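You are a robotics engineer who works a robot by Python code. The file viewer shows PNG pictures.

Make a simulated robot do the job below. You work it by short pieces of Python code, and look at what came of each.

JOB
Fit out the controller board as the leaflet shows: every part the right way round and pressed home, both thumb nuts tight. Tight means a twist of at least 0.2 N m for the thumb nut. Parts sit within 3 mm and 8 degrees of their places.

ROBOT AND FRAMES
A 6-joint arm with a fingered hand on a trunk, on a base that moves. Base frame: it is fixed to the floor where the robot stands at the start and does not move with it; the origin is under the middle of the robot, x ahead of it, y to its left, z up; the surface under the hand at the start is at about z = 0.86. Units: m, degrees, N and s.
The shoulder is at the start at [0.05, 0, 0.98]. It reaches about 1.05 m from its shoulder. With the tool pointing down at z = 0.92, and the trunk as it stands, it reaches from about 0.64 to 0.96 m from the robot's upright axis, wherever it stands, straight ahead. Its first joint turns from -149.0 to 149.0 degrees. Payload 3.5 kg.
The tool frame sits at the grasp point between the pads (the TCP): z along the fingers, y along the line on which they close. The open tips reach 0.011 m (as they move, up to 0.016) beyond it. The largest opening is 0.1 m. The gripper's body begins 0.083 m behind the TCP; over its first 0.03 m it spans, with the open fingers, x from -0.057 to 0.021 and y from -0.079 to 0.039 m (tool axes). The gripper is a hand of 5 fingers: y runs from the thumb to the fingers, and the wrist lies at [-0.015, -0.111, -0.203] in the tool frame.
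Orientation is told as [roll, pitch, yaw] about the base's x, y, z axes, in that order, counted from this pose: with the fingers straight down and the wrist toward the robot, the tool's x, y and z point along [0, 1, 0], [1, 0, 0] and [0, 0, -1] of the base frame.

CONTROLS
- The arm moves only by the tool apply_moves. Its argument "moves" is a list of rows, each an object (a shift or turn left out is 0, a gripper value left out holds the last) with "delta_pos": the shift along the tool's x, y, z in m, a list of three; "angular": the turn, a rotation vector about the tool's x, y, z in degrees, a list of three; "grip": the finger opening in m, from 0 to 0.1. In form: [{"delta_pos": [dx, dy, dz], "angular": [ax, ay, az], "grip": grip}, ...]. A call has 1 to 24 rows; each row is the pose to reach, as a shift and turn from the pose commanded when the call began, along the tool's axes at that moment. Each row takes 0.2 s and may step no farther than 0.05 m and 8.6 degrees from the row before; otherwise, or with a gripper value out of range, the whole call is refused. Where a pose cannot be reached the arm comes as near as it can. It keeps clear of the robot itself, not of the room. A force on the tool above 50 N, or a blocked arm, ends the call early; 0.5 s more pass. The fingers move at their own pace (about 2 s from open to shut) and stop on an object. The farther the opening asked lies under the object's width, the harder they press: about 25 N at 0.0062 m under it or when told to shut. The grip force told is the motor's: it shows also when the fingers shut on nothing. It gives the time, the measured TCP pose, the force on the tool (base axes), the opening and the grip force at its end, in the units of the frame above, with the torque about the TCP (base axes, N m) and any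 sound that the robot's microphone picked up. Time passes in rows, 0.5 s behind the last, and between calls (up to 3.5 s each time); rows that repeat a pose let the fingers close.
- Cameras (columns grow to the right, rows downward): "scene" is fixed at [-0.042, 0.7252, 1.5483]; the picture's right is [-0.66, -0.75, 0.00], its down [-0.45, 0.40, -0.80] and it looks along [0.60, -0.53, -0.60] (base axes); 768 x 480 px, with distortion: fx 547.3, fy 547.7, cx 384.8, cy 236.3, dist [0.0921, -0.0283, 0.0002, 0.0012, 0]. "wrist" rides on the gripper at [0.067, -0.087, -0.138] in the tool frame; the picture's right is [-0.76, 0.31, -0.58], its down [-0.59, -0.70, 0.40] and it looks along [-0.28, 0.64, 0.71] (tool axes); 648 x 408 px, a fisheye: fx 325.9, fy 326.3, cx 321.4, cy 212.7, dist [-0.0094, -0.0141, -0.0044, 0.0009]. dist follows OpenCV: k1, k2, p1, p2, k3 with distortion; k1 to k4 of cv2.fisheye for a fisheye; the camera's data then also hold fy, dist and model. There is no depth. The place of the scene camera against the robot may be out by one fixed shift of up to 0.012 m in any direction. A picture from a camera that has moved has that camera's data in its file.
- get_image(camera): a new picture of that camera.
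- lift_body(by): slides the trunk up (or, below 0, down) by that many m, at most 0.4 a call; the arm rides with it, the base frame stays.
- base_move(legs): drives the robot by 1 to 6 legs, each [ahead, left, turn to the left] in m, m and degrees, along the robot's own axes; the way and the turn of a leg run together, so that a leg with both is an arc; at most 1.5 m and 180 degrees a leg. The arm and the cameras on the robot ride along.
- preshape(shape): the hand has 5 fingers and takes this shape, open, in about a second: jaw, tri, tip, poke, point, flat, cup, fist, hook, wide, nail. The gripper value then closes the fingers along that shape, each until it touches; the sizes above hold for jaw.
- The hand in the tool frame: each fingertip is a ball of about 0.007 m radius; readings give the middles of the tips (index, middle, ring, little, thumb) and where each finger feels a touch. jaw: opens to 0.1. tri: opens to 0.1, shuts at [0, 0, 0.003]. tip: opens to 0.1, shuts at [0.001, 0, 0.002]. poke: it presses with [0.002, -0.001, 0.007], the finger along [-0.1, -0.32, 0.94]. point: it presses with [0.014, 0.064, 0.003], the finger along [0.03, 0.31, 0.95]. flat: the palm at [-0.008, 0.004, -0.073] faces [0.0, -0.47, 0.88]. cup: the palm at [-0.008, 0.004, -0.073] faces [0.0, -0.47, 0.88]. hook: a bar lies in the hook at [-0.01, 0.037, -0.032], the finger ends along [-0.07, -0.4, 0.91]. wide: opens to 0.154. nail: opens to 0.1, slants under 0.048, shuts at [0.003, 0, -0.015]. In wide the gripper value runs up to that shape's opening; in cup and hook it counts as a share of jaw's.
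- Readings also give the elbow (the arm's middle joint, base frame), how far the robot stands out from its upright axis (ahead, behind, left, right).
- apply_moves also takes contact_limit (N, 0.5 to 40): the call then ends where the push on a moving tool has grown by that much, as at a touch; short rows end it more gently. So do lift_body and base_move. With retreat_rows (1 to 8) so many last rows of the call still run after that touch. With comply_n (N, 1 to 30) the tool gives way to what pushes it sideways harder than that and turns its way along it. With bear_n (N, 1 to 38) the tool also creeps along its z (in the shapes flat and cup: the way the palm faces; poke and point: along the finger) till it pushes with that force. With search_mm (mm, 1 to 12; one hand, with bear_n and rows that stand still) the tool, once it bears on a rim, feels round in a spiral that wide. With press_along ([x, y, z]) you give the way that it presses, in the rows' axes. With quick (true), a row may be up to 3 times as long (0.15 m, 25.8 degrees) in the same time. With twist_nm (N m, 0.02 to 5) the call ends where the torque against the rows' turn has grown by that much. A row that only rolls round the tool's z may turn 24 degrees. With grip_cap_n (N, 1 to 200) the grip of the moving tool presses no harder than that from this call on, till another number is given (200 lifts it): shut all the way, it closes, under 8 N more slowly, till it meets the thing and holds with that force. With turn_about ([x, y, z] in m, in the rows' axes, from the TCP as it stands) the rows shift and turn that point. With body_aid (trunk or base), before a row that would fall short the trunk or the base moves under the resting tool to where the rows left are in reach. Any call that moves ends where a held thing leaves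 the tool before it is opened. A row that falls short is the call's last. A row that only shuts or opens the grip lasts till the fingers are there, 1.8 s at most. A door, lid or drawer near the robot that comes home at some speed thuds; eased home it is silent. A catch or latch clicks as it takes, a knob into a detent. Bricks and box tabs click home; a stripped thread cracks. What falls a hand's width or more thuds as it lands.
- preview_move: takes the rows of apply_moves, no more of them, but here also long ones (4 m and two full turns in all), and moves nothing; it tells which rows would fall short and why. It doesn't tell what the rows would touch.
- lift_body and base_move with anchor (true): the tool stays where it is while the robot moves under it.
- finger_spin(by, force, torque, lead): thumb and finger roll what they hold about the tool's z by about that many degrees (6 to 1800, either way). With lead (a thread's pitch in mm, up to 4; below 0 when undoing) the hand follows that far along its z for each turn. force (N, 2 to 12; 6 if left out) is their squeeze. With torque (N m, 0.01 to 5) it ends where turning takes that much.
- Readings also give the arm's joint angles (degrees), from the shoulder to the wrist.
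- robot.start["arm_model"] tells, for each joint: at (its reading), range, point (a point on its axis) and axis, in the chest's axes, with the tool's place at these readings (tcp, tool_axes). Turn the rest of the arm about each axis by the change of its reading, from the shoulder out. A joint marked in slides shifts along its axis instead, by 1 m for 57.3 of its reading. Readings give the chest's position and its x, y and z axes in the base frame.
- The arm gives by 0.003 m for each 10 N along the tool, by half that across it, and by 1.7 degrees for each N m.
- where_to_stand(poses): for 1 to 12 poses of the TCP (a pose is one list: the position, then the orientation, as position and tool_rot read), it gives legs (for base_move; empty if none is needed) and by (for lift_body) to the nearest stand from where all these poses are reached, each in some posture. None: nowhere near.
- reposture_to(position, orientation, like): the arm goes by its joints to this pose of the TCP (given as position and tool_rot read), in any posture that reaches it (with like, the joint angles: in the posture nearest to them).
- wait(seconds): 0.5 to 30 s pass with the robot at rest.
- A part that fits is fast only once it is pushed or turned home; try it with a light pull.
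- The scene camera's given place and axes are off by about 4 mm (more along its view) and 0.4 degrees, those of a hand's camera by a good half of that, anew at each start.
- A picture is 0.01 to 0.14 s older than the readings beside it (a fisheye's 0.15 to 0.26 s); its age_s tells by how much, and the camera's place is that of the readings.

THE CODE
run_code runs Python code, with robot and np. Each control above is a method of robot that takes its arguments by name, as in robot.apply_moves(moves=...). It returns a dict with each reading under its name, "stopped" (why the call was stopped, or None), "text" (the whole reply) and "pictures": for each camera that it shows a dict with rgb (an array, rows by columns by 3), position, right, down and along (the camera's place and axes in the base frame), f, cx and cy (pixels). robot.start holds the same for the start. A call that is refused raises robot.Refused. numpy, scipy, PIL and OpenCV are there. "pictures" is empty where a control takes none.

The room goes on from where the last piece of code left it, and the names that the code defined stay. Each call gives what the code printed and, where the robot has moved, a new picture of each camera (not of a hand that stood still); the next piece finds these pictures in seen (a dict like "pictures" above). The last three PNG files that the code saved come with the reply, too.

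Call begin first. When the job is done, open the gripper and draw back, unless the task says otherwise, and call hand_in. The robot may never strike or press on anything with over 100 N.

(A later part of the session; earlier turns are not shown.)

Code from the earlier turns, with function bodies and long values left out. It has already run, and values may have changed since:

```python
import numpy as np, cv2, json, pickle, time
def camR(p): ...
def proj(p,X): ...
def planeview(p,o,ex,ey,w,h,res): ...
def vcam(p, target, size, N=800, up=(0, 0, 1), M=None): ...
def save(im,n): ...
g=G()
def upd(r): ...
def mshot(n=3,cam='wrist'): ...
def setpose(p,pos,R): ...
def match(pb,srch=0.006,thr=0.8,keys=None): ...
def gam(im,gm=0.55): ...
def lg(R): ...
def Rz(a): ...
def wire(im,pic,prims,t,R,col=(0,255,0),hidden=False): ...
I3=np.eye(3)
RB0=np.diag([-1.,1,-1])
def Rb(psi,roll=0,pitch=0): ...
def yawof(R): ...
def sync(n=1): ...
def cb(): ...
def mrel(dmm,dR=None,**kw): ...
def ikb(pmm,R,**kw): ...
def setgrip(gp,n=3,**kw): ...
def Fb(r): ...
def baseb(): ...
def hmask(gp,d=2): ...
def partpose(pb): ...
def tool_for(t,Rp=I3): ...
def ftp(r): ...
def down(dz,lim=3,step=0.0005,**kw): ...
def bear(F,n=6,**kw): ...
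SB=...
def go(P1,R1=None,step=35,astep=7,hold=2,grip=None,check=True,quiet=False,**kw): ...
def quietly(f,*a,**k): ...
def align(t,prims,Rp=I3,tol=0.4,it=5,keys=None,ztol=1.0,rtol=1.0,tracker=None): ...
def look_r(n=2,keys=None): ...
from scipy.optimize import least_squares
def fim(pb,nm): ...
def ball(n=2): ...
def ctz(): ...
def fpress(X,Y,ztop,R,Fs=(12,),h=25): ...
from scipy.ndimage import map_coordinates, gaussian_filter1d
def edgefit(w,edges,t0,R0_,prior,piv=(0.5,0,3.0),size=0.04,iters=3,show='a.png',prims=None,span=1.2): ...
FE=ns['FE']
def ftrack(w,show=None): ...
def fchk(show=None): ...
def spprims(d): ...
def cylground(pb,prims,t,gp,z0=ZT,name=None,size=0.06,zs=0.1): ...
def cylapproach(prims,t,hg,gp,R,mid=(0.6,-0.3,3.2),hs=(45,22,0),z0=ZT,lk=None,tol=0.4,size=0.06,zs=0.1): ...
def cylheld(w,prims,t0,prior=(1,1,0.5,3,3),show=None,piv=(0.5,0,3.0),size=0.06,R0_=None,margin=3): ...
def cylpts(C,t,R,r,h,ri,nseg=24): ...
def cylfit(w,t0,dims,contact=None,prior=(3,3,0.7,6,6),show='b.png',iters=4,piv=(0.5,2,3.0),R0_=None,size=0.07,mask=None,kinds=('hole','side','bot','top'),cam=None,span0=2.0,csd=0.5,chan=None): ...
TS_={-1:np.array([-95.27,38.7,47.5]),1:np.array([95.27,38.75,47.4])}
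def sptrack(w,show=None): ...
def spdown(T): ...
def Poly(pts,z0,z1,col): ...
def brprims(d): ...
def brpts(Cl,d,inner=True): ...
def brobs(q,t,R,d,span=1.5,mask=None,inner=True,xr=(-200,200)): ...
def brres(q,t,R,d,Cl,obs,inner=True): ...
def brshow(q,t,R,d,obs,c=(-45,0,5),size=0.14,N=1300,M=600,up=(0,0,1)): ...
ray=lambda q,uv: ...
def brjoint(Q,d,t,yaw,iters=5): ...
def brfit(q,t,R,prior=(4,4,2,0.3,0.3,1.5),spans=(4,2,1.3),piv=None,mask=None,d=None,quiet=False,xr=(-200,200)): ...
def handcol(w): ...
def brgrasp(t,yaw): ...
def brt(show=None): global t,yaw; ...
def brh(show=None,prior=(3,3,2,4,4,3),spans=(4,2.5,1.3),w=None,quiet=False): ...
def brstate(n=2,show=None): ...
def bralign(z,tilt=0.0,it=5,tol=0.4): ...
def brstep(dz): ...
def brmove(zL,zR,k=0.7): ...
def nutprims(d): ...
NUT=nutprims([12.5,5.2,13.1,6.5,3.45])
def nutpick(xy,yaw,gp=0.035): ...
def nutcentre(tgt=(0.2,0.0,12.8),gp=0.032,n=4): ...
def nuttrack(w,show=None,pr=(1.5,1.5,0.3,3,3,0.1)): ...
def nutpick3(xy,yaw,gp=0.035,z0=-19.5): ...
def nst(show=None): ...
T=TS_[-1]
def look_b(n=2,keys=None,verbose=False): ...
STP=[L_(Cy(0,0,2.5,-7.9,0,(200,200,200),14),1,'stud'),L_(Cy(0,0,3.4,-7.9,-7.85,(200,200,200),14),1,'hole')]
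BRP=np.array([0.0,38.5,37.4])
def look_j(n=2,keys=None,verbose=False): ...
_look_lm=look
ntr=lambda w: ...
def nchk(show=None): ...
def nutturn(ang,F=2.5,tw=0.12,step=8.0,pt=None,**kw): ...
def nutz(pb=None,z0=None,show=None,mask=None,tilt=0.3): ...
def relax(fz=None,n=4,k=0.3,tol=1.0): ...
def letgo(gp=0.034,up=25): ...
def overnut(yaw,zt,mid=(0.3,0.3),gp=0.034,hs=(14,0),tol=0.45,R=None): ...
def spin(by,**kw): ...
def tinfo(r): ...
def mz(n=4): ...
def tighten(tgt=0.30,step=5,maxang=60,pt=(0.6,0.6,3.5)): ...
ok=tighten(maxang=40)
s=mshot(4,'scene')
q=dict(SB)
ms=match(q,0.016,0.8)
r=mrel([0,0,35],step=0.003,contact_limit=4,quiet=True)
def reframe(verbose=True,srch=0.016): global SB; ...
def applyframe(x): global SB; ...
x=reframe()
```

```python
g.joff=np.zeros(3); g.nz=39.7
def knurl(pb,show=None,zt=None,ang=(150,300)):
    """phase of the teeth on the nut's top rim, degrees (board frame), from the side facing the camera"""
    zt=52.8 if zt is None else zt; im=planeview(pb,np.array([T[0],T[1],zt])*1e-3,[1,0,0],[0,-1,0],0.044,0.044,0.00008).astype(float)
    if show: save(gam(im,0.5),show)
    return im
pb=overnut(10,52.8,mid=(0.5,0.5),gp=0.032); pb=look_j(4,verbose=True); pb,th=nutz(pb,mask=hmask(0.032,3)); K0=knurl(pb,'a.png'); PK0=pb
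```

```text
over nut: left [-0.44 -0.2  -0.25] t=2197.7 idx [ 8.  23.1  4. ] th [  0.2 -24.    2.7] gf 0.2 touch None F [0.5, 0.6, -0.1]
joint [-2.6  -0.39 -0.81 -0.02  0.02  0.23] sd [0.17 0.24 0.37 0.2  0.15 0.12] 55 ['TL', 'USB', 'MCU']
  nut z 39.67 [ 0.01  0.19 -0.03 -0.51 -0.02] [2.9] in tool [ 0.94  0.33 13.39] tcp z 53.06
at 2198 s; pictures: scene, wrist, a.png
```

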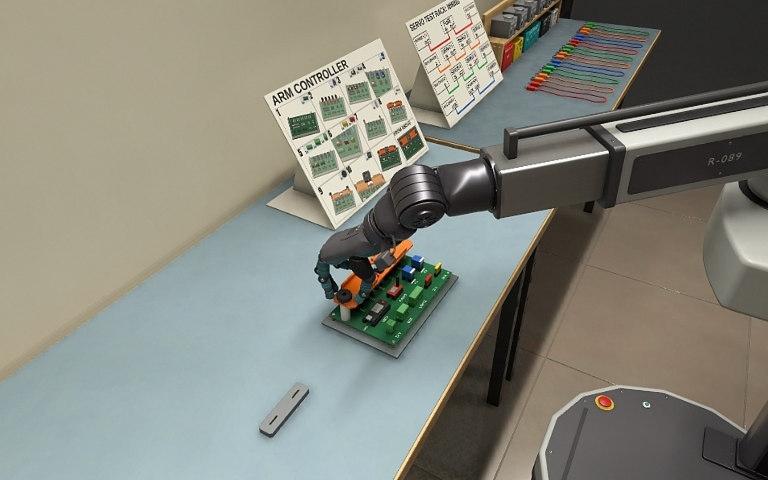

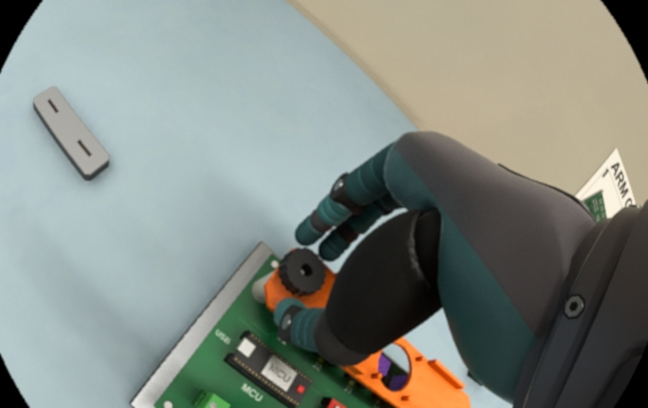

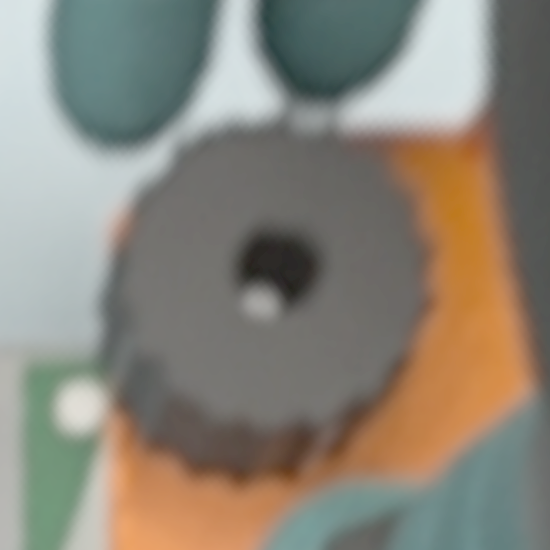

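```python
def kphase(pb,N=18,ret=False):
    C=pb['position']*1e3; a0=np.arctan2(C[1]-T[1],C[0]-T[0]); im=pb['rgb'].astype(float); out=[]
    for z,lo,hi,ch in ((44.9,-62,62,(1,0,-0.5)),(52.8,-55,55,(.33,.33,.33))):
        a=a0+np.radians(np.arange(lo,hi,1.0)); pr=0
        for r in (12.2,12.5,12.8):
            X=np.c_[T[0]+r*np.cos(a),T[1]+r*np.sin(a),np.full(len(a),z)]; U=proj(pb,X*1e-3); pr=pr+map_coordinates(im@np.array(ch),[U[:,1],U[:,0]],order=3)
        pr=pr-gaussian_filter1d(pr,10,mode='nearest'); wv=np.hanning(len(a))**0.5
        if ret: out.append([round(abs((pr*wv*np.exp(1j*n*a)).sum())) for n in range(14,24)]); continue
        c=(pr*wv*np.exp(1j*N*a)).sum()*(-1 if z<50 else 1); out.append(np.degrees(np.angle(c))/N%(360/N))
    return np.round(out,1)
print(kphase(pb,ret=True))
for i in range(3): print(kphase(look_j(4)))
```

```text
[[ 493  742  967 1099 1091  924  639  338  171  180]
 [  86  247  401  479  450  330  167   24   69   82]]
[7.8 7.4]
[7.8 7.3]
[7.8 7.3]
at 2198 s; pictures: none, as the robot has not moved
```

```python
def stroke(ang=16,tw=0.3,step=2.0,pt=(0.6,0.5,3.5),cap=200):
    r=setgrip(0.0,4,grip_cap_n=10); r=setgrip(0.0,4,grip_cap_n=cap); print('held',tinfo(r))
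    if abs(Fb(r)[:2]).max()>2.5: quietly(relax,None,2,0.25,1.5); print('relaxed',tinfo(g.r))
    r=nutturn(ang,F=0,tw=tw,step=step,pt=pt); print('end ',tinfo(r)); m,r=mz(2); print('rest Mz %.3f'%m,tinfo(r))
    for c in (12,5): r=setgrip(0.0,1,grip_cap_n=c)
    r=setgrip(0.032,4,grip_cap_n=7); print('open',tinfo(r))
stroke()
pb=look_j(4); print(kphase(pb)); reframe(srch=0.008);
```

```text
held gf 24.7 w 15.5 F [-0.6 -0.6 -0.1] M [-0.03, 0.0, 0.02] touch [[6.2, 12.7, 2.2], [-7.9, 11.3, 3.0], [0.0, -11.5, 1.7]]
turned 15.7 dz -0.67 M [0.01, -0.02, 0.14] F [-3.6 -1.3 -0.5] gf 25.2 None ["joints allow a turn about the tool's z of: [90.0, -180.0]"]
end  gf 25.2 w 14.7 F [-3.6 -1.3 -0.5] M [0.01, -0.02, 0.14] touch [[6.2, 11.7, 3.3], [-6.6, 11.6, 3.9], [-3.3, -10.9, 2.3]]
rest Mz 0.130 gf 24.7 w 14.3 F [-1.2 -2.   0.8] M [0.02, 0.0, 0.13] touch [[7.8, 12.0, 3.7], [-7.4, 9.7, 3.2], [-1.6, -11.0, 2.3]]
open gf 0.0 w 30.3 F [1.  0.8 0.5] M [-0.02, -0.03, 0.02] touch [None, None, None]
[8.  7.6]
board moved [-0.  0. -0.] n 13 res 0.15
at 2207 s; pictures: scene, wrist
```

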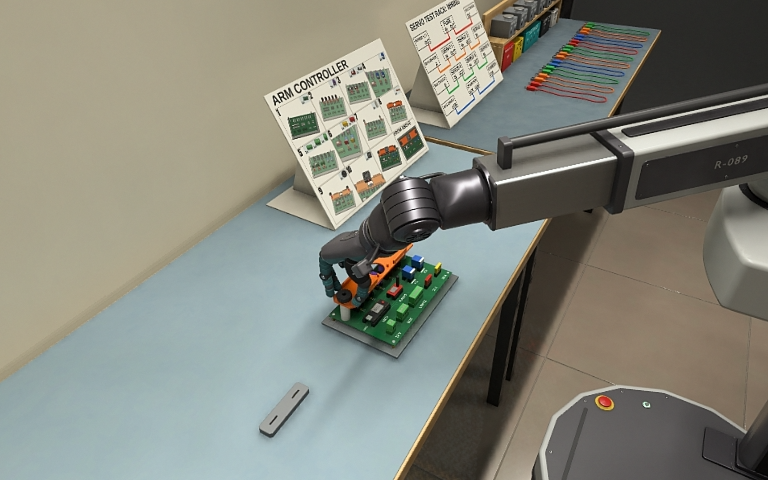

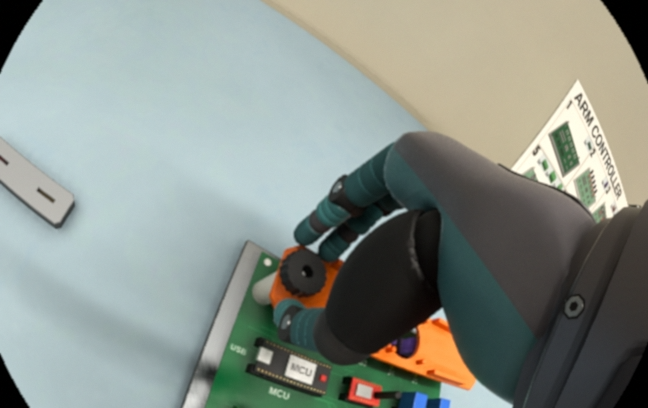

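```python
r=mrel([0,0,35],step=0.004,contact_limit=3,quiet=True); print(r['stopped']); sync(1)
P0,R0_=cb(); go([P0[0],P0[1],105],R0_,quiet=True,hold=0,check=False); go([200,45,105],Rb(50),quiet=True,hold=0); print(baseb(),ikb(np.array([539,-3,-7.]),Rb(50)))
go([539,-3,70],Rb(50),quiet=True,grip=0.035)
pb=look_r(3); t=cylground(pb,NUT,[539,-3],0.035,-19.5,name='a.png',size=0.06)
```

```text
None
[ 344.4645 -574.3301] {'yaw': -33.7, 'el': -12.3, 'L': 0.558, 'bend': 75.5, 'ok': True}
resync [-3.5  0.8 -3.7]
cyl [539.09  -2.18 -19.56] [0.07 0.09 0.1 ] [2.7] reading
at 2216 s; pictures: scene, wrist, a.png
```

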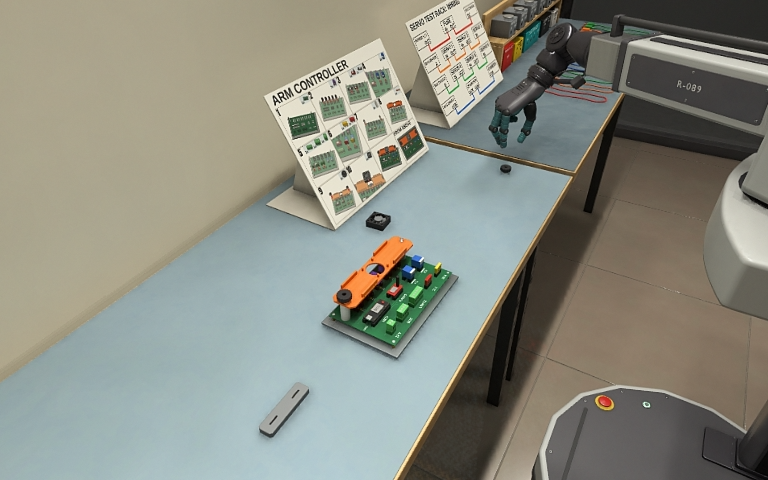

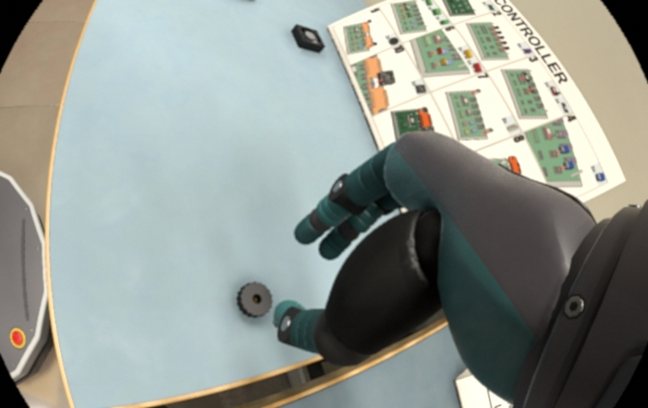

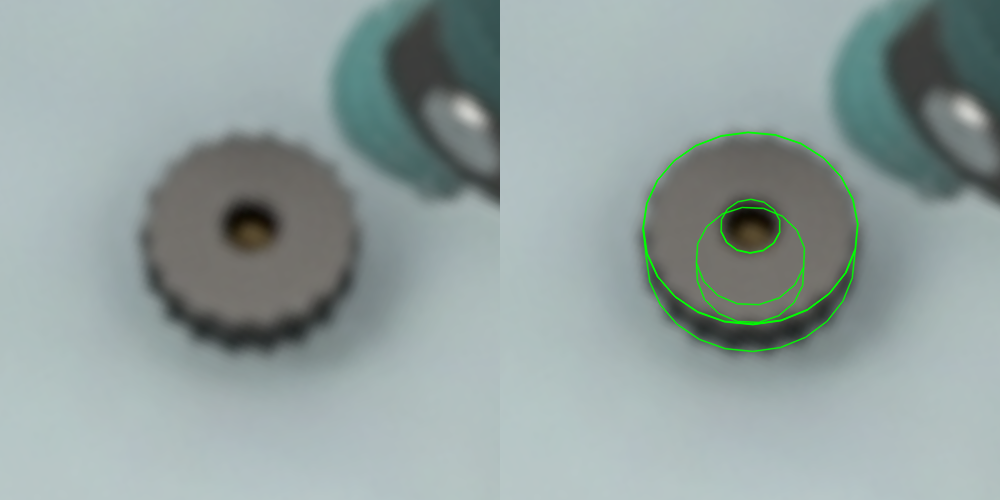

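```python
nutpick3([539.1,-2.2],50)
r=setgrip(0.028,4); print(ftp(r))
r=setgrip(0.0,6,grip_cap_n=7); print(ftp(r))
for i in range(2): r=upd(robot.wait(seconds=0.7)); print(r['grasp_force'],r.get('touch'))
g.ref=(np.array([1.2,0.5,12.3]),RB0.T.copy()); nst()
assert g.r['grasp_force']>3.5
r=mrel([0,0,5],step=0.001,hold=1,quiet=True); nst()
r=mrel([0,0,15],step=0.004,hold=2,quiet=True); nst('a.png')
```

```text
cyl [539.64  -1.59 -19.55] [0.06 0.09 0.1 ] [3.2] reading
cyl [539.29  -2.54 -19.55] [0.07 0.09 0.1 ] [2.8] reading
cyl [539.34  -1.83 -19.52] [0.07 0.1  0.1 ] [4.3] reading
cyl [539.12  -1.27 -19.5 ] [0.06 0.1  0.1 ] [4.2] reading
cyl [539.14  -1.26 -19.49] [0.07 0.1  0.1 ] [4.1] reading
cyl [538.55  -1.27 -19.51] [0.06 0.1  0.1 ] [4.] reading
cyl [538.79  -2.14 -19.55] [0.06 0.09 0.1 ] [4.] reading
cyl [538.79  -2.14 -19.55] [0.06 0.09 0.1 ] [4.] reading
in tool [ 0.49 -0.2  14.58] t=2224.3 idx [ 9.1 23.7  3.8] th [  0.6 -24.9   2.7] gf 0.0 touch None F [0.3, -0.1, 0.6]
stopped: stopped in row 8: the force on the tool changed by as much as was asked; the commanded pos
t=2226.5 idx [ 9.1 23.7  3.8] th [  0.6 -24.9   2.7] gf 0.0 touch [None, [4.9, -27.9, 12.1]] F [-0.1, -0.8, 1.6] Fb [ 0.7 -0.3  1.6] []
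bear 2 t=2227.4 idx [ 9.1 23.7  3.8] th [  0.6 -24.9   2.7] gf 0.0 touch [None, [3.7, -28.2, 11.8]] F [0.9, 0.7, 1.8] mean [0.42, 0.1, 1.92] | []
table at -20.37 [[-0.0127, 0.0264, 0.0121], [0.0037, -0.0282, 0.0118]]
cyl [539.23  -1.71 -20.39] [0.06 0.1  0.1 ] [4.2] reading
in tool [-0.14 -0.   13.13] t=2228.1 idx [ 9.1 23.7  3.8] th [  0.1 -25.9   3.1] gf 0.1 touch None F [-0.2, -0.8, -1.0]
in tool [-0.28  1.71 14.83] t=2229.0 idx [ 9.1 23.7  3.8] th [ -0.4 -25.    2.7] gf 0.1 touch None F [-0.6, -0.4, 1.0]
in tool [ 0.65  1.18 12.94] t=2230.1 idx [ 9.1 23.7  3.8] th [ -0.4 -25.    2.7] gf 0.1 touch [None, [4.9, -28.7, 11.4]] F [0.8, 0.8, 0.1]
in tool [ 0.59  1.11 12.94] t=2231.1 idx [ 9.1 23.7  3.8] th [  0.2 -25.5   2.2] gf 0.1 touch [None, [3.9, -27.7, 11.7]] F [-0.9, -0.9, 2.9]
t=2232.1 idx [ 9.  20.6  3.9] th [ -0.3 -20.9   2.3] gf 0.1 touch [None, None] F [-0.2, -0.1, 1.1]
t=2233.8 idx [ 9.4 16.2  3.3] th [ -0.1 -18.3   2.4] gf 5.4 touch [[7.1, 10.8, 3.2], [1.3, -14.4, 4.9]] F [0.4, 0.5, 1.8]
5.4 [[0.0075, 0.0112, 0.004], [-0.0059, 0.0102, 0.003], None, None, [0.0019, -0.0137, 0.0051]]
4.5 [[0.0078, 0.0108, 0.0039], [-0.0054, 0.0101, 0.0032], None, None, [0.0017, -0.0143, 0.0048]]
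[ 0.73  0.44 12.39] [ 0.4 -0.6  0. ] gf 4.5 [[7.8, 10.8, 3.9], [-5.4, 10.1, 3.2], None, None, [1.7, -14.3, 4.8]] [[9.4, 16.2, 3.3], [-9.2, 15.1, 2.6], [-0.1, -18.3, 2.4]]
[ 0.67  0.29 12.42] [ 0.2 -1.2  0. ] gf 5.2 [[6.0, 10.5, 3.6], [-5.9, 10.1, 3.4], None, None, [2.5, -12.7, 3.4]] [[9.4, 16.2, 3.3], [-9.2, 15.1, 2.6], [-0.1, -18.3, 2.4]]
[ 1.29  0.26 12.37] [ 1.7 -0.2  0. ] gf 4.8 [[6.7, 12.0, 3.4], [-5.7, 9.6, 3.8], None, None, [3.2, -12.7, 3.3]] [[9.4, 16.2, 3.3], [-9.2, 15.1, 2.6], [1.5, -17.9, 2.1]]
at 2238 s; pictures: scene, wrist, a.png
```

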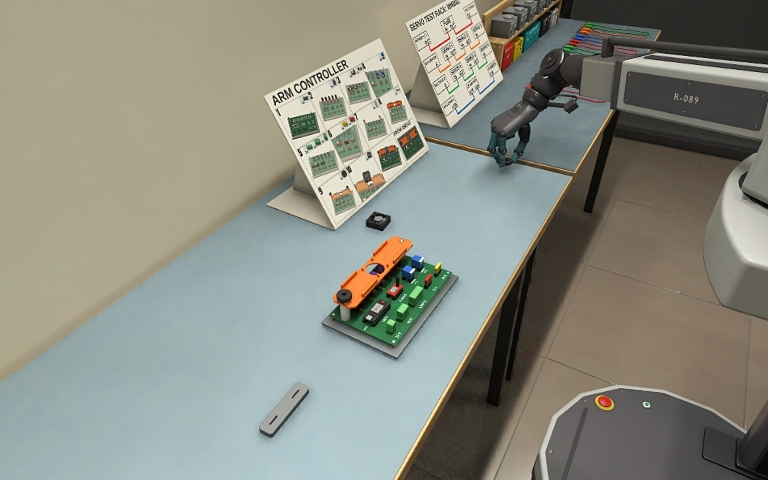

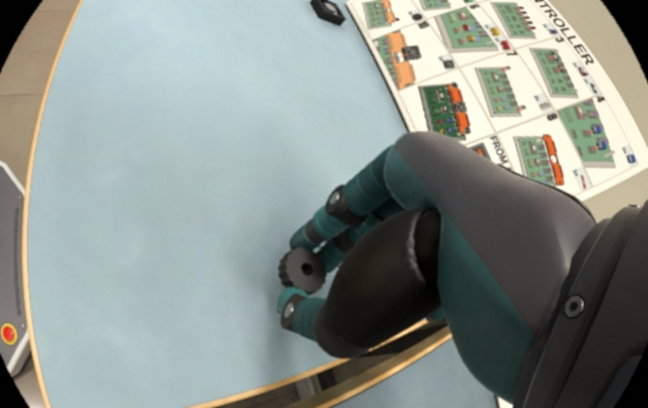

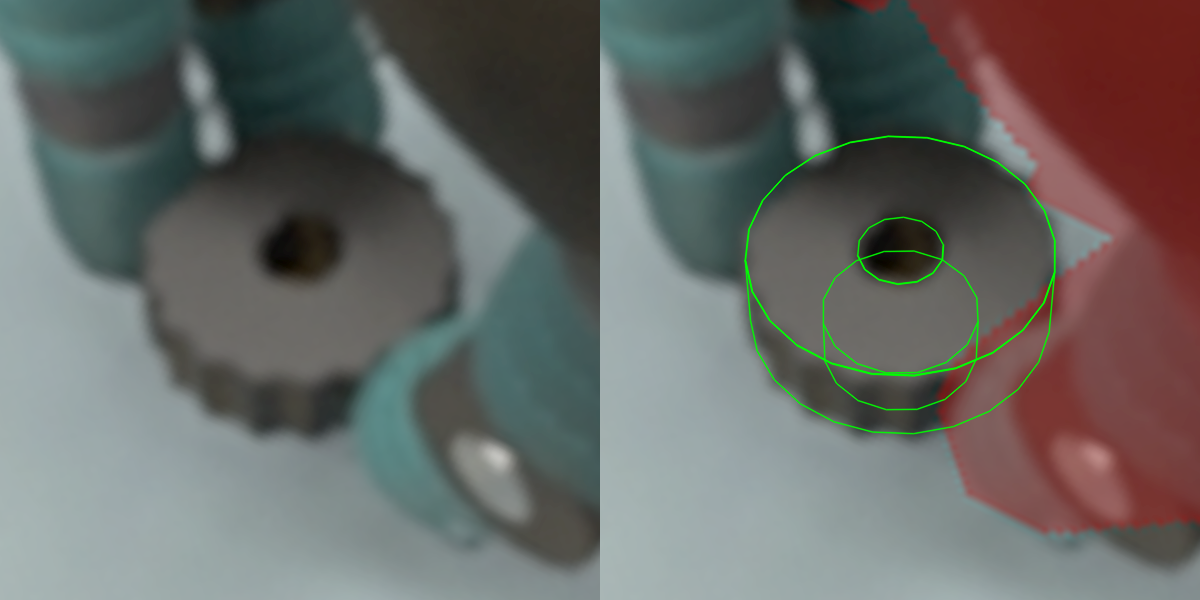

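```python
sync(1); P0,R0_=cb(); T=TS_[1]; YN=95
r=go([380,40,P0[2]+5],Rb(65),quiet=True,step=20,hold=0); r=go([215,40,P0[2]+8],Rb(YN),quiet=True,step=20,hold=1); nst()
r=go([205,40,88],Rb(YN),quiet=True,step=15,hold=1); nst(); g.ref=(g.raw[0].copy(),g.raw[1].copy())
P,R=tool_for(T+[0,0,25],Rz(YN)); print(ikb(P,R)); r=go(P,R,quiet=True,step=15)
pb=_look_lm(3); print(pb['ok']); pb=_look_lm(3); quietly(ntr,pb); print(partpose(pb)[0],lg(partpose(pb)[1]))
tb,Rq,obs=brfit(pb,BRP,I3,mask=handcol(pb)|(hmask(0.02,2)),prior=(1,1,1,0.3,0.3,0.6)); print(lg(Rq))
v=vcam(pb,(T+[0,0,-3])*1e-3,0.025,600); im=gam(v['rgb'],0.8); save(np.hstack([im,wire(im.copy(),v,STP,T*1e-3,I3)]),'a.png')
```

```text
[ 0.91 -0.2  12.42] [ 3.4 -0.4  0.1] gf 5.3 [[7.3, 11.0, 4.0], [-7.8, 10.7, 3.9], None, None, [1.4, -13.3, 2.9]] [[9.4, 16.2, 3.3], [-8.7, 15.5, 4.0], [0.0, -17.8, 2.9]]
[ 0.96 -0.26 12.47] [4.2 0.3 0.1] gf 4.4 [[7.1, 11.5, 3.6], [-7.3, 9.5, 3.7], None, None, [1.6, -13.4, 2.4]] [[9.4, 16.2, 3.3], [-8.7, 15.5, 4.0], [0.0, -17.8, 2.9]]
{'yaw': 10.2, 'el': -3.4, 'L': 0.603, 'bend': 82.8, 'ok': True}
True
[97.1167 37.9658 73.1903] [ 0.5245 -0.0032 94.8697]
bridge [ 0.5  37.92 37.71] dx [ 0.5  -0.58  0.31  0.02 -0.14 -0.13] sd [0.51 0.12 0.61 0.28 0.2  0.07] n 85 rms 0.52
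[ 0.0226 -0.1378 -0.1349]
at 2247 s; pictures: scene, wrist, a.png
```

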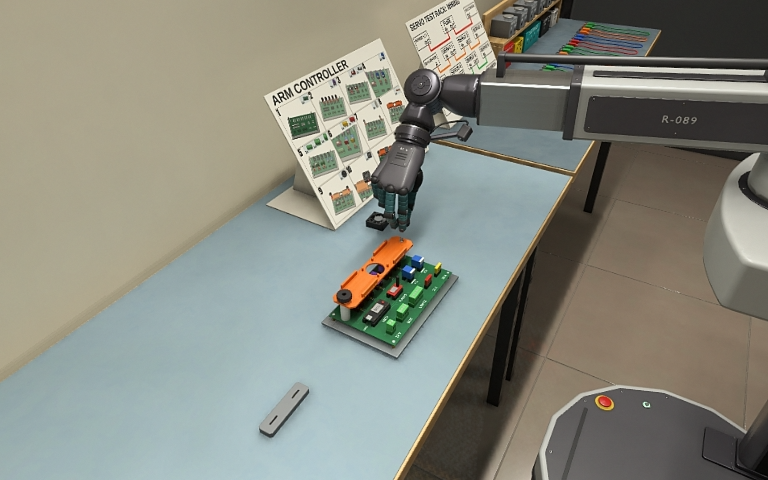

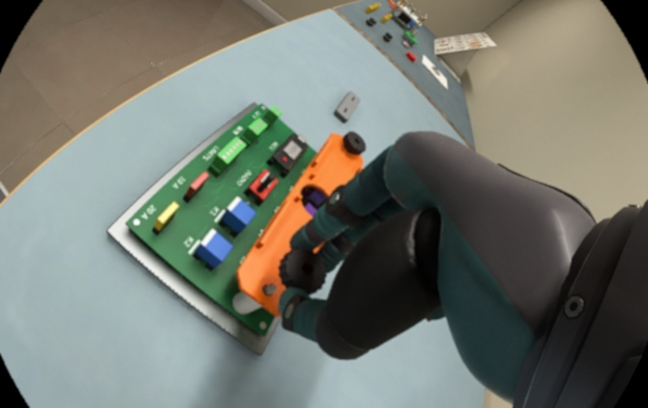

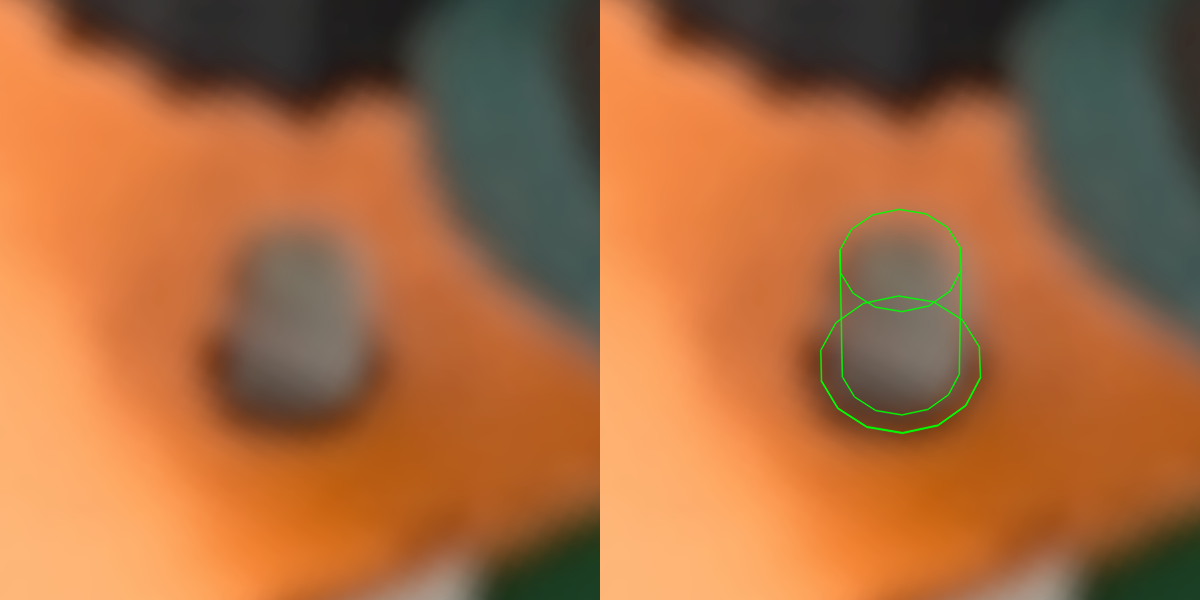

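```python
look=_look_lm; _look_j=look_j
def look_j(n=2,keys=None,verbose=False):
    if T[0]>0:
        pb=_look_lm(n)
        if pb['ok']: return pb
    return _look_j(n,keys,verbose)
pb=align(T+[0,0,3],NUT,Rp=Rz(YN),tracker=ntr,it=6,rtol=1.3,tol=0.35)
r=down(8,lim=1.5,step=0.0004); nchk()
r=bear(2.5,5); nchk('a.png');
```

```text
part err [ -1.84   0.76 -22.79] [-0.4 -0.4  0.1] | in hand [ 1.2 -0.1 12.5] [ 3.8 -0.2  0.1]
 part err [ 0.71 -0.51  0.32] [-0.7 -0.4  0.2] | in hand [ 1.2 -0.1 12.5] [ 4.  -0.4  0.1]
 part err [-0.17  0.11  0.69] [-1.1 -0.7  0.2] | in hand [ 1.  -0.5 12.5] [ 3.8 -1.   0.1]
stopped: stopped in row 19: the force on the tool changed by as much as was asked; the commanded po
t=2254.2 idx [ 9.4 16.2  3.3] th [  0.7 -17.    3.3] gf 5.1 touch [[6.9, 11.4, 1.8], [2.1, -12.1, 3.4]] F [0.3, -0.3, 0.0] Fb [0.4 0.2 0. ] []
  nut [-0.39  0.14 -3.79] [ 0.7 -0.4 -0.3] in hand [ 1.  -0.  12.5] [ 4.7 -0.4  0.1] gf 5.1 F [0.3, -0.3, 0.0] M [-0.05, -0.05, -0.01]
bear 2.5 t=2255.3 idx [ 9.4 16.2  3.3] th [  0.4 -16.6   1.7] gf 7.0 touch [[7.6, 11.9, 1.7], [1.3, -12.1, 2.5]] F [1.1, 1.3, 2.4] mean [0.81, 1.32, 1.67] | []
  nut [-0.81  0.19 -4.1 ] [ 0.  -0.3 -0.1] in hand [ 0.9  0.2 12.5] [4.5 0.3 0.1] gf 7.0 F [1.1, 1.3, 2.4] M [-0.08, -0.03, 0.02]
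at 2255 s; pictures: scene, wrist, a.png
```

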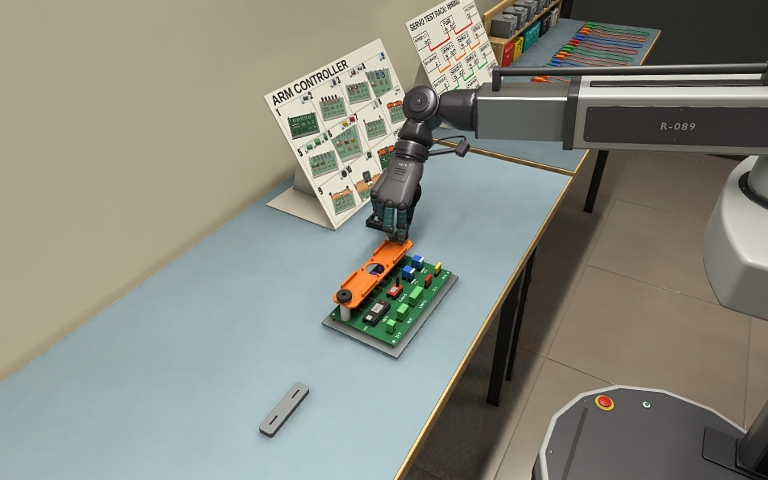

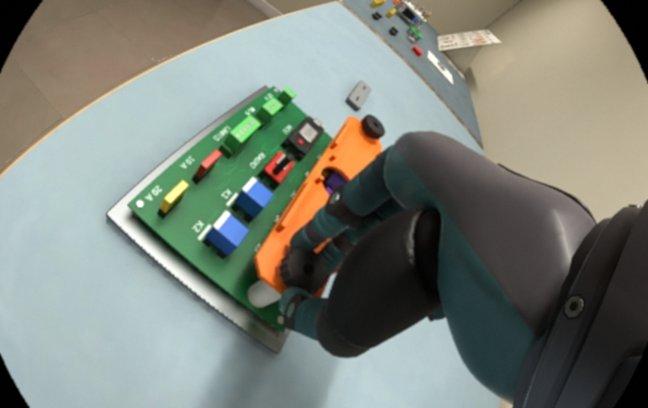

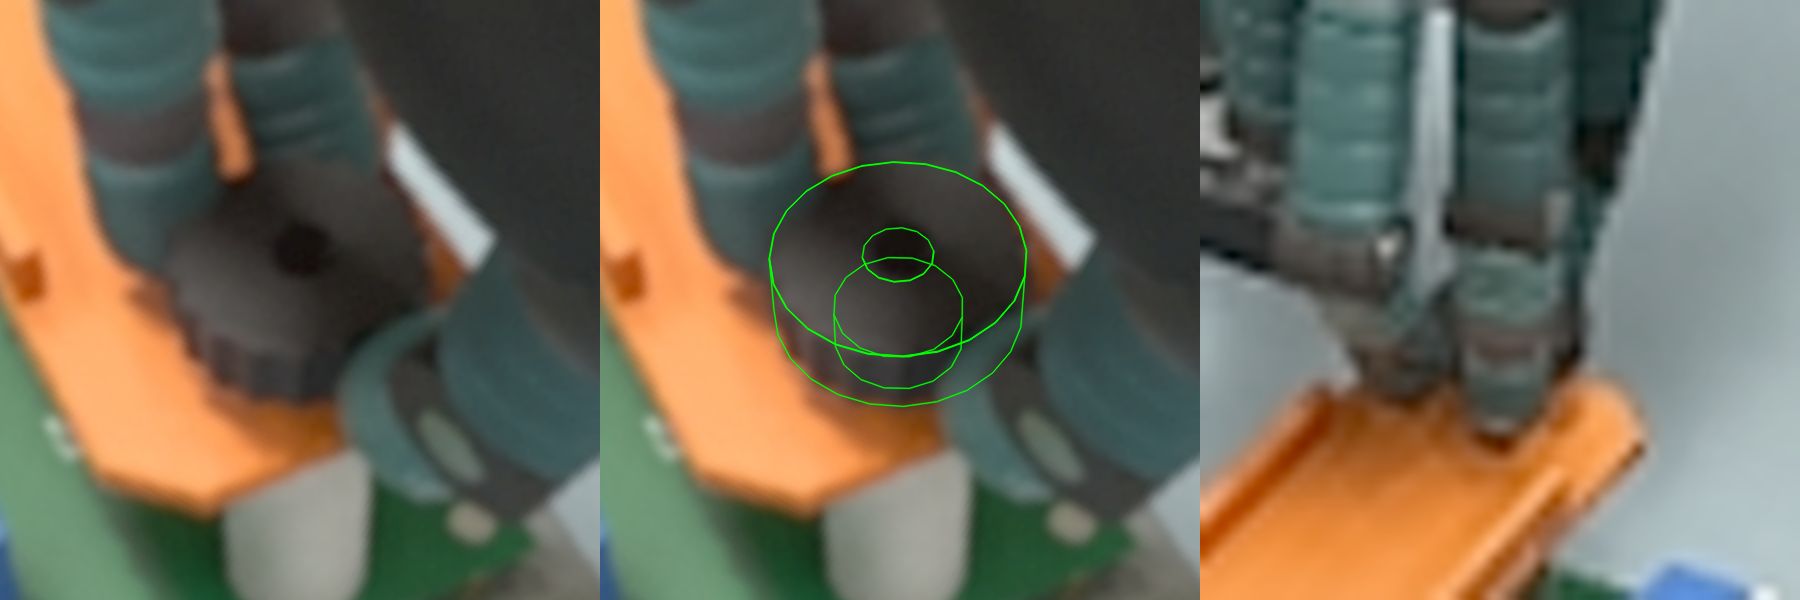

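```python
g.nz=43.5
r=nutturn(45,F=2.0); relax(n=2); r=nutturn(45,F=2.0); relax(n=2); pb,th=nutz()
for i in range(4):
    r=mrel([0,0,0.8],hold=4,quiet=True); print(Fb(r).round(1),r.get('mean force')); nutz()
    if r['mean force'][2]<-1.0: break
```

```text
turned 44.9 dz -0.66 M [-0.05, 0.02, 0.05] F [-0.7  2.5  2.3] gf 6.8 None ["joints allow a turn about the tool's z of: [170.0, -120.0]"]
  F [0.4 1.2 1.9] M [-0.02, -0.01, 0.04] gf 7.3
  F [0.5 2.3 2.5] M [-0.05, 0.03, 0.0] gf 7.3
turned 45.0 dz -0.56 M [0.01, 0.02, 0.01] F [ 0.7 -0.7  0.9] gf 6.9 None ["joints allow a turn about the tool's z of: [130.0, -170.0]"]
  F [ 2.6 -1.5  0.9] M [0.02, 0.02, 0.01] gf 7.4
  F [1.6 0.5 3.1] M [-0.03, 0.01, 0.04] gf 6.6
  nut z 43.18 [ 0.    0.32 -0.32 -0.92  0.45] [2.5] in tool [ 1.38 -0.76 11.42] tcp z 54.63
[ 0.6 -0.1  0.2] [-0.04, -1.32, 0.77]
  nut z 43.27 [-0.02  0.34  0.09 -0.91  0.4 ] [2.2] in tool [ 1.44 -1.3  11.81] tcp z 55.14
[1.5 0.2 0.7] [-0.25, -1.3, -0.05]
  nut z 43.24 [-0.01  0.37 -0.03 -0.96  0.39] [2.3] in tool [ 1.43 -1.3  11.8 ] tcp z 55.10
[ 1.8 -0.3 -1.3] [0.46, -0.96, -1.67]
  nut z 43.15 [-0.02  0.38 -0.09 -0.99  0.49] [2.5] in tool [ 1.41 -1.21 12.34] tcp z 55.54
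at 2267 s; pictures: scene, wrist
```

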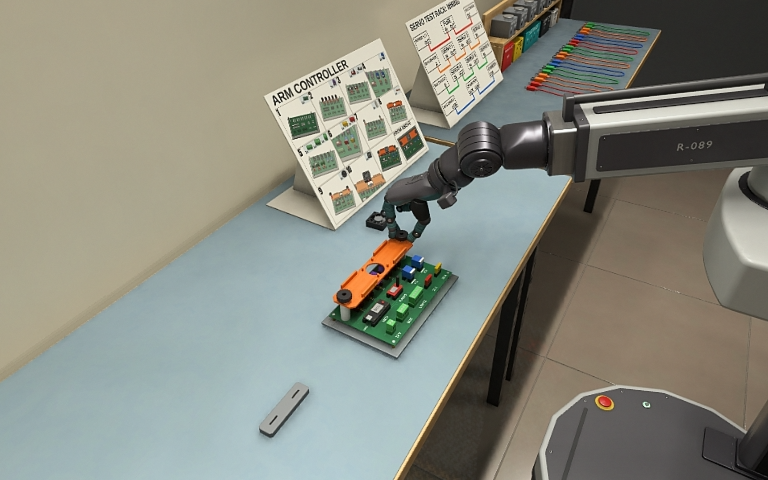

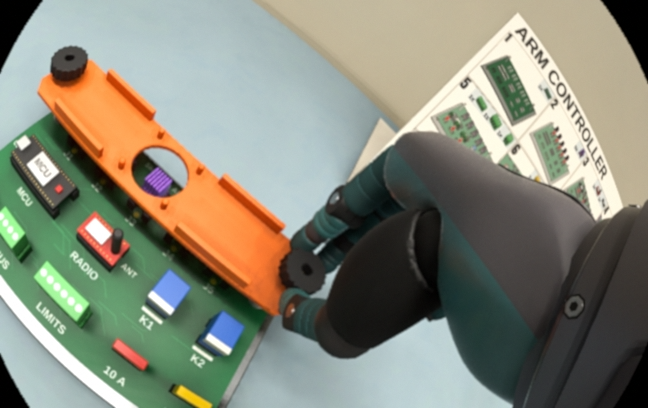

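```python
letgo(); r=upd(robot.preshape(shape='tip')); r=setgrip(0.033,3,grip_cap_n=200)
go([T[0],T[1],82],Rb(100),quiet=True,hold=0)
pb=overnut(100,54.5,gp=0.033,mid=(0.5,0.3)); nutz(pb,mask=hmask(0.033,3))
r=spin(900,force=6,torque=0.1,lead=1.0)
pb,th=nutz(show='a.png',mask=hmask(0.029,3))
```

```text
t=2270.7 idx [ 9.  24.   3.8] th [ -0.2 -24.6   2.6] gf 0.1 touch None F [0.1, -0.3, 0.4]
None
over nut: left [-0.63  0.41  0.24] t=2285.8 idx [-0.7 23.4  3.7] th [ -0.2 -24.7   3.3] gf 0.0 touch None F [0.1, -0.8, -0.3]
  nut z 43.77 [-0.12  0.02  0.62 -0.2  -0.23] [3.3] in tool [ 0.01  0.86 10.5 ] tcp z 54.26
['time_s: 2337.8', 'tool_rot: [-0.1, 0.1, 117.5]', 'mean force: [-0.45, 0.65, 0.01]', 'ft_torque: [0.03, 0.01, 0.0]', 'width: 0.0282', 'grasp_force: 0.0', 'fingertips: [[0.008, 0.0199, 0.0036], [-0.0091, -0.0126, -0.0359], [-0.0234, -0.0181, -0.0445], [-0.033, -0.0159, -0.0544], [-0.0077, -0.0191, 0.0025]]', 'fingers rolled: 901.0', 'strokes: 25']
  nut z 40.08 [-0.1  -0.06 -3.68  0.06 -0.24] [3.8] in tool [ 0.42  0.69 11.16] tcp z 51.25
at 2338 s; pictures: scene, wrist, a.png
```

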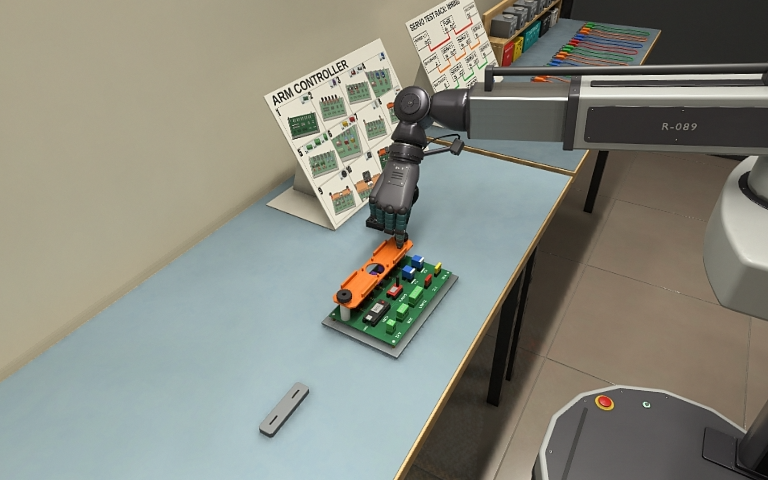

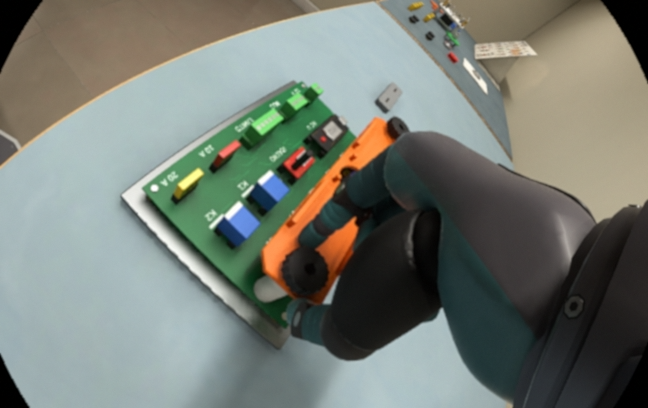

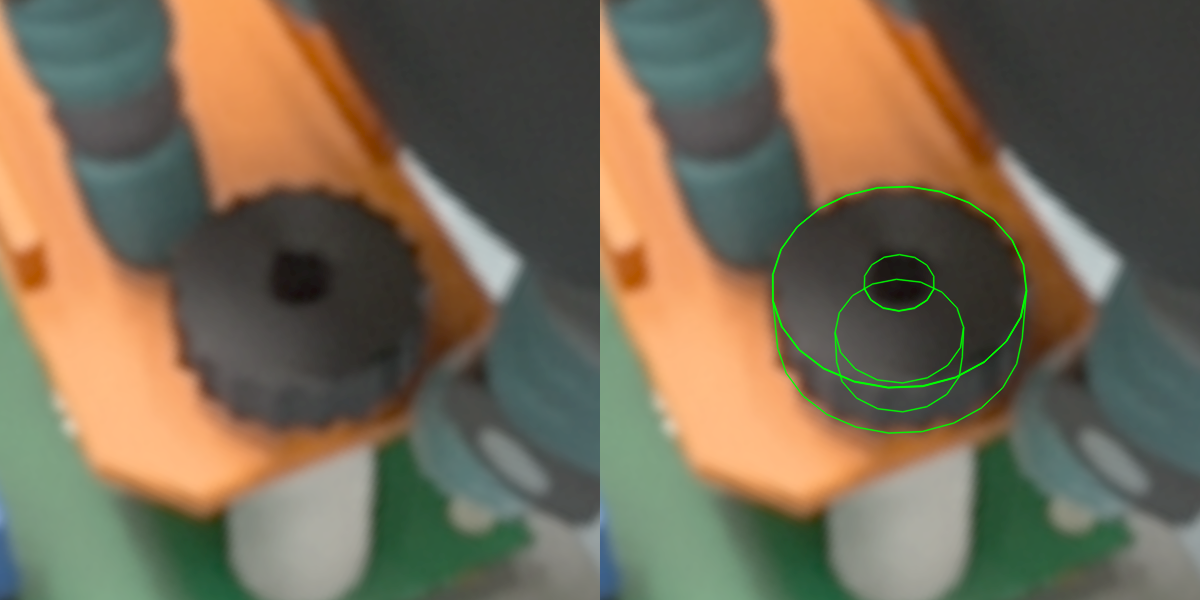

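```python
r=mrel([0,0,0.7],hold=2,quiet=True)
r=spin(300,force=6,torque=0.06)
pb,th=nutz(show='a.png',mask=hmask(0.029,3)); print(kphase(pb)); reframe(srch=0.008);
```

```text
['time_s: 2344.4', 'tool_rot: [-0.1, 0.1, 117.5]', 'mean force: [-0.06, 0.4, 0.1]', 'ft_torque: [-0.03, 0.02, 0.01]', 'width: 0.026', 'grasp_force: 0.1', 'fingertips: [[0.0, 0.0223, 0.0045], [-0.0083, -0.0133, -0.0367], [-0.0229, -0.0174, -0.0455], [-0.0324, -0.0166, -0.0556], [0.0006, -0.0221, 0.0025]]', 'fingers rolled: 38.0', 'strokes: 1', 'stopped: the twist at the wrist rose to the torque asked for']
  nut z 40.24 [-0.11 -0.03  0.16 -0.07 -0.19] [3.1] in tool [ 0.79  1.39 13.04] tcp z 53.29
[3.4 2.1]
board moved [ 0.02  0.02 -0.01] n 13 res 0.13
at 2344 s; pictures: scene, wrist, a.png
```

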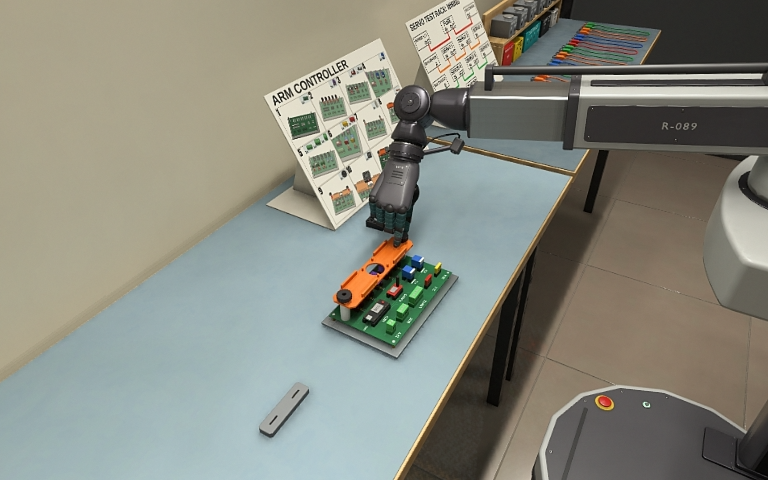

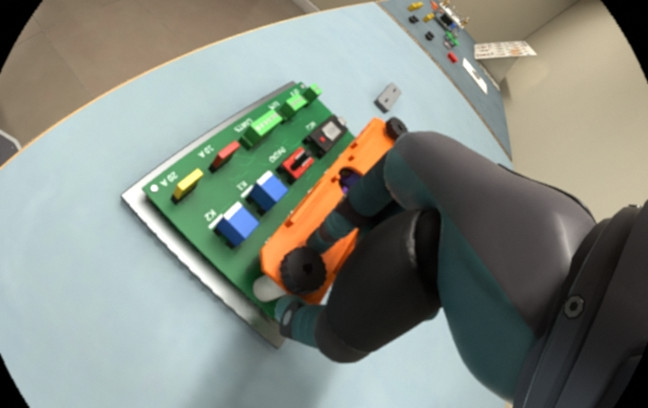

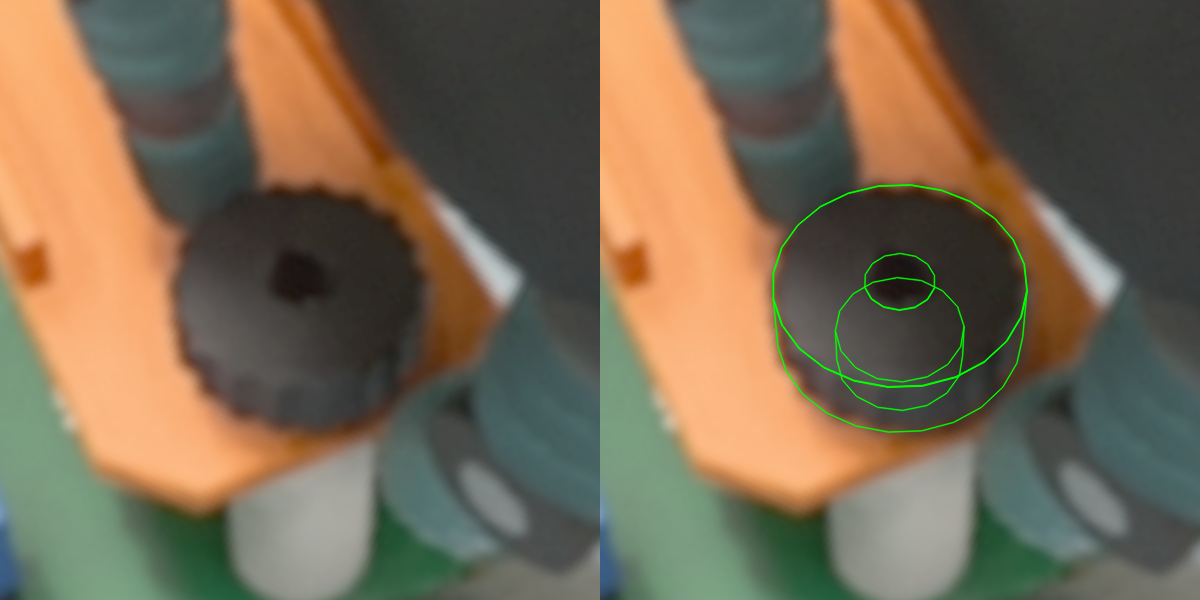

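```python
r=setgrip(0.032,3)
def recentre(yaw,zt=52.0,mid=(0.4,0.3)):
    pb=overnut(yaw,zt,gp=0.032,mid=mid,hs=(0,)); pb=look_j(4); ph=kphase(pb); print('phase',ph); return ph
recentre(100)
for tq in (0.1,0.1):
    r=spin(200,force=12,torque=tq); r=setgrip(0.032,3); recentre(100)
reframe(srch=0.008);
```

```text
over nut: left [ 0.06  0.26 -0.29] t=2346.2 idx [-0.3 22.9  4. ] th [  0.4 -23.2   3.3] gf 0.2 touch None F [-0.1, 0.4, -1.0]
phase [3.9 0. ]
['time_s: 2353.8', 'tool_rot: [-0.1, 0.1, 117.3]', 'mean force: [0.57, -0.57, -0.12]', 'ft_torque: [-0.02, -0.02, 0.0]', 'width: 0.0319', 'grasp_force: 0.0', 'fingertips: [[0.001, 0.0214, 0.0037], [-0.0096, -0.0129, -0.0389], [-0.023, -0.0175, -0.0437], [-0.0317, -0.0168, -0.0531], [0.0007, -0.021, 0.0039]]', 'fingers rolled: 59.0', 'strokes: 2', 'stopped: the twist at the wrist rose to the torque asked for']
over nut: left [ 0.09 -0.04 -0.11] t=2356.4 idx [ 0.  22.7  3.7] th [  0.8 -24.1   2.9] gf 0.1 touch None F [0.1, 0.6, 0.9]
phase [19.6 16.8]
['time_s: 2362.1', 'tool_rot: [-0.1, 0.1, 117.3]', 'mean force: [0.48, 0.2, -0.02]', 'ft_torque: [-0.02, -0.03, 0.06]', 'width: 0.0354', 'grasp_force: 0.0', 'fingertips: [[-0.0003, 0.0227, 0.0033], [-0.0089, -0.0134, -0.0363], [-0.0225, -0.0186, -0.0419], [-0.0312, -0.0176, -0.0526], [-0.0008, -0.0232, 0.0028]]', 'fingers rolled: 24.0', 'strokes: 1', 'stopped: the twist at the wrist rose to the torque asked for']
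over nut: left [ 0.32 -0.12  0.17] t=2364.1 idx [-0.3 23.3  3.3] th [  0.3 -23.6   3.4] gf 0.0 touch None F [-0.5, -0.7, -0.3]
phase [17.8 13.3]
board moved [ 0.15 -0.08 -0.1 ] n 11 res 0.15
at 2364 s; pictures: scene, wrist
```

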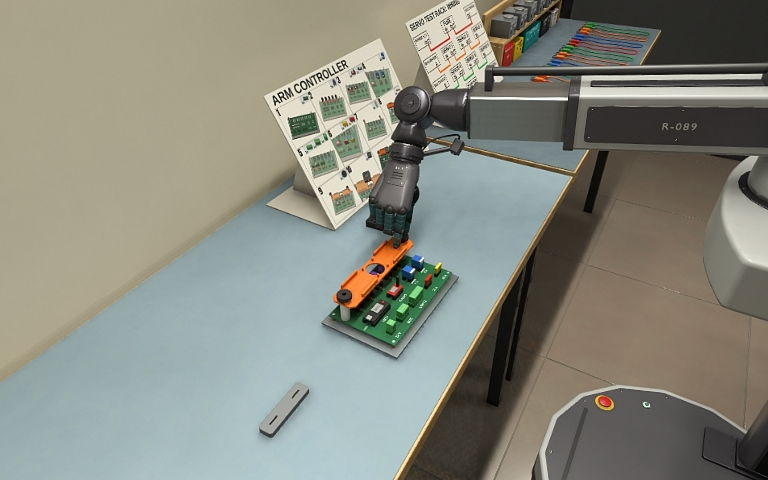

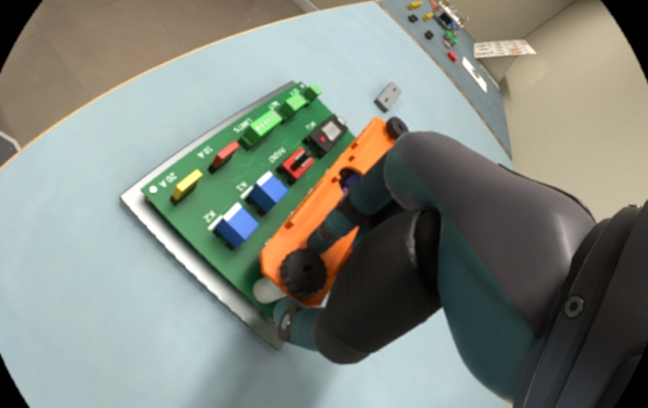

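```python
for tq in (0.17,0.24):
    r=spin(150,force=12,torque=tq); r=setgrip(0.032,3); x=reframe(srch=0.012)
    if abs(x).max()>0.5: applyframe(x)
    recentre(100)
    if 'rose to the torque' not in (g.last if hasattr(g,'last') else 'rose to the torque') or abs(x[:2]).max()>2: break
```

```text
['time_s: 2379.9', 'tool_rot: [0.0, 0.2, 117.4]', 'mean force: [0.72, 0.29, 0.52]', 'ft_torque: [0.03, -0.01, 0.09]', 'width: 0.0281', 'grasp_force: 0.1', 'fingertips: [[0.0081, 0.0187, 0.0038], [-0.0091, -0.013, -0.0364], [-0.023, -0.0171, -0.043], [-0.0326, -0.0153, -0.0531], [-0.0068, -0.02, 0.0029]]', 'touch: [[0.005, 0.0238, 0.008], -, -, -, -]', 'fingers rolled: 148.0', 'strokes: 6']
board moved [-2.26  9.87  5.5 ] n 4 res 0.12
total moved [-10.4  14.4   4. ]
over nut: left [0.85 0.06 0.02] t=2390.3 idx [ 0.6 22.5  3.5] th [ -0.7 -23.9   2.9] gf 0.0 touch None F [-0.2, -0.8, 0.9]
phase [4.  3.5]
at 2390 s; pictures: scene, wrist
```

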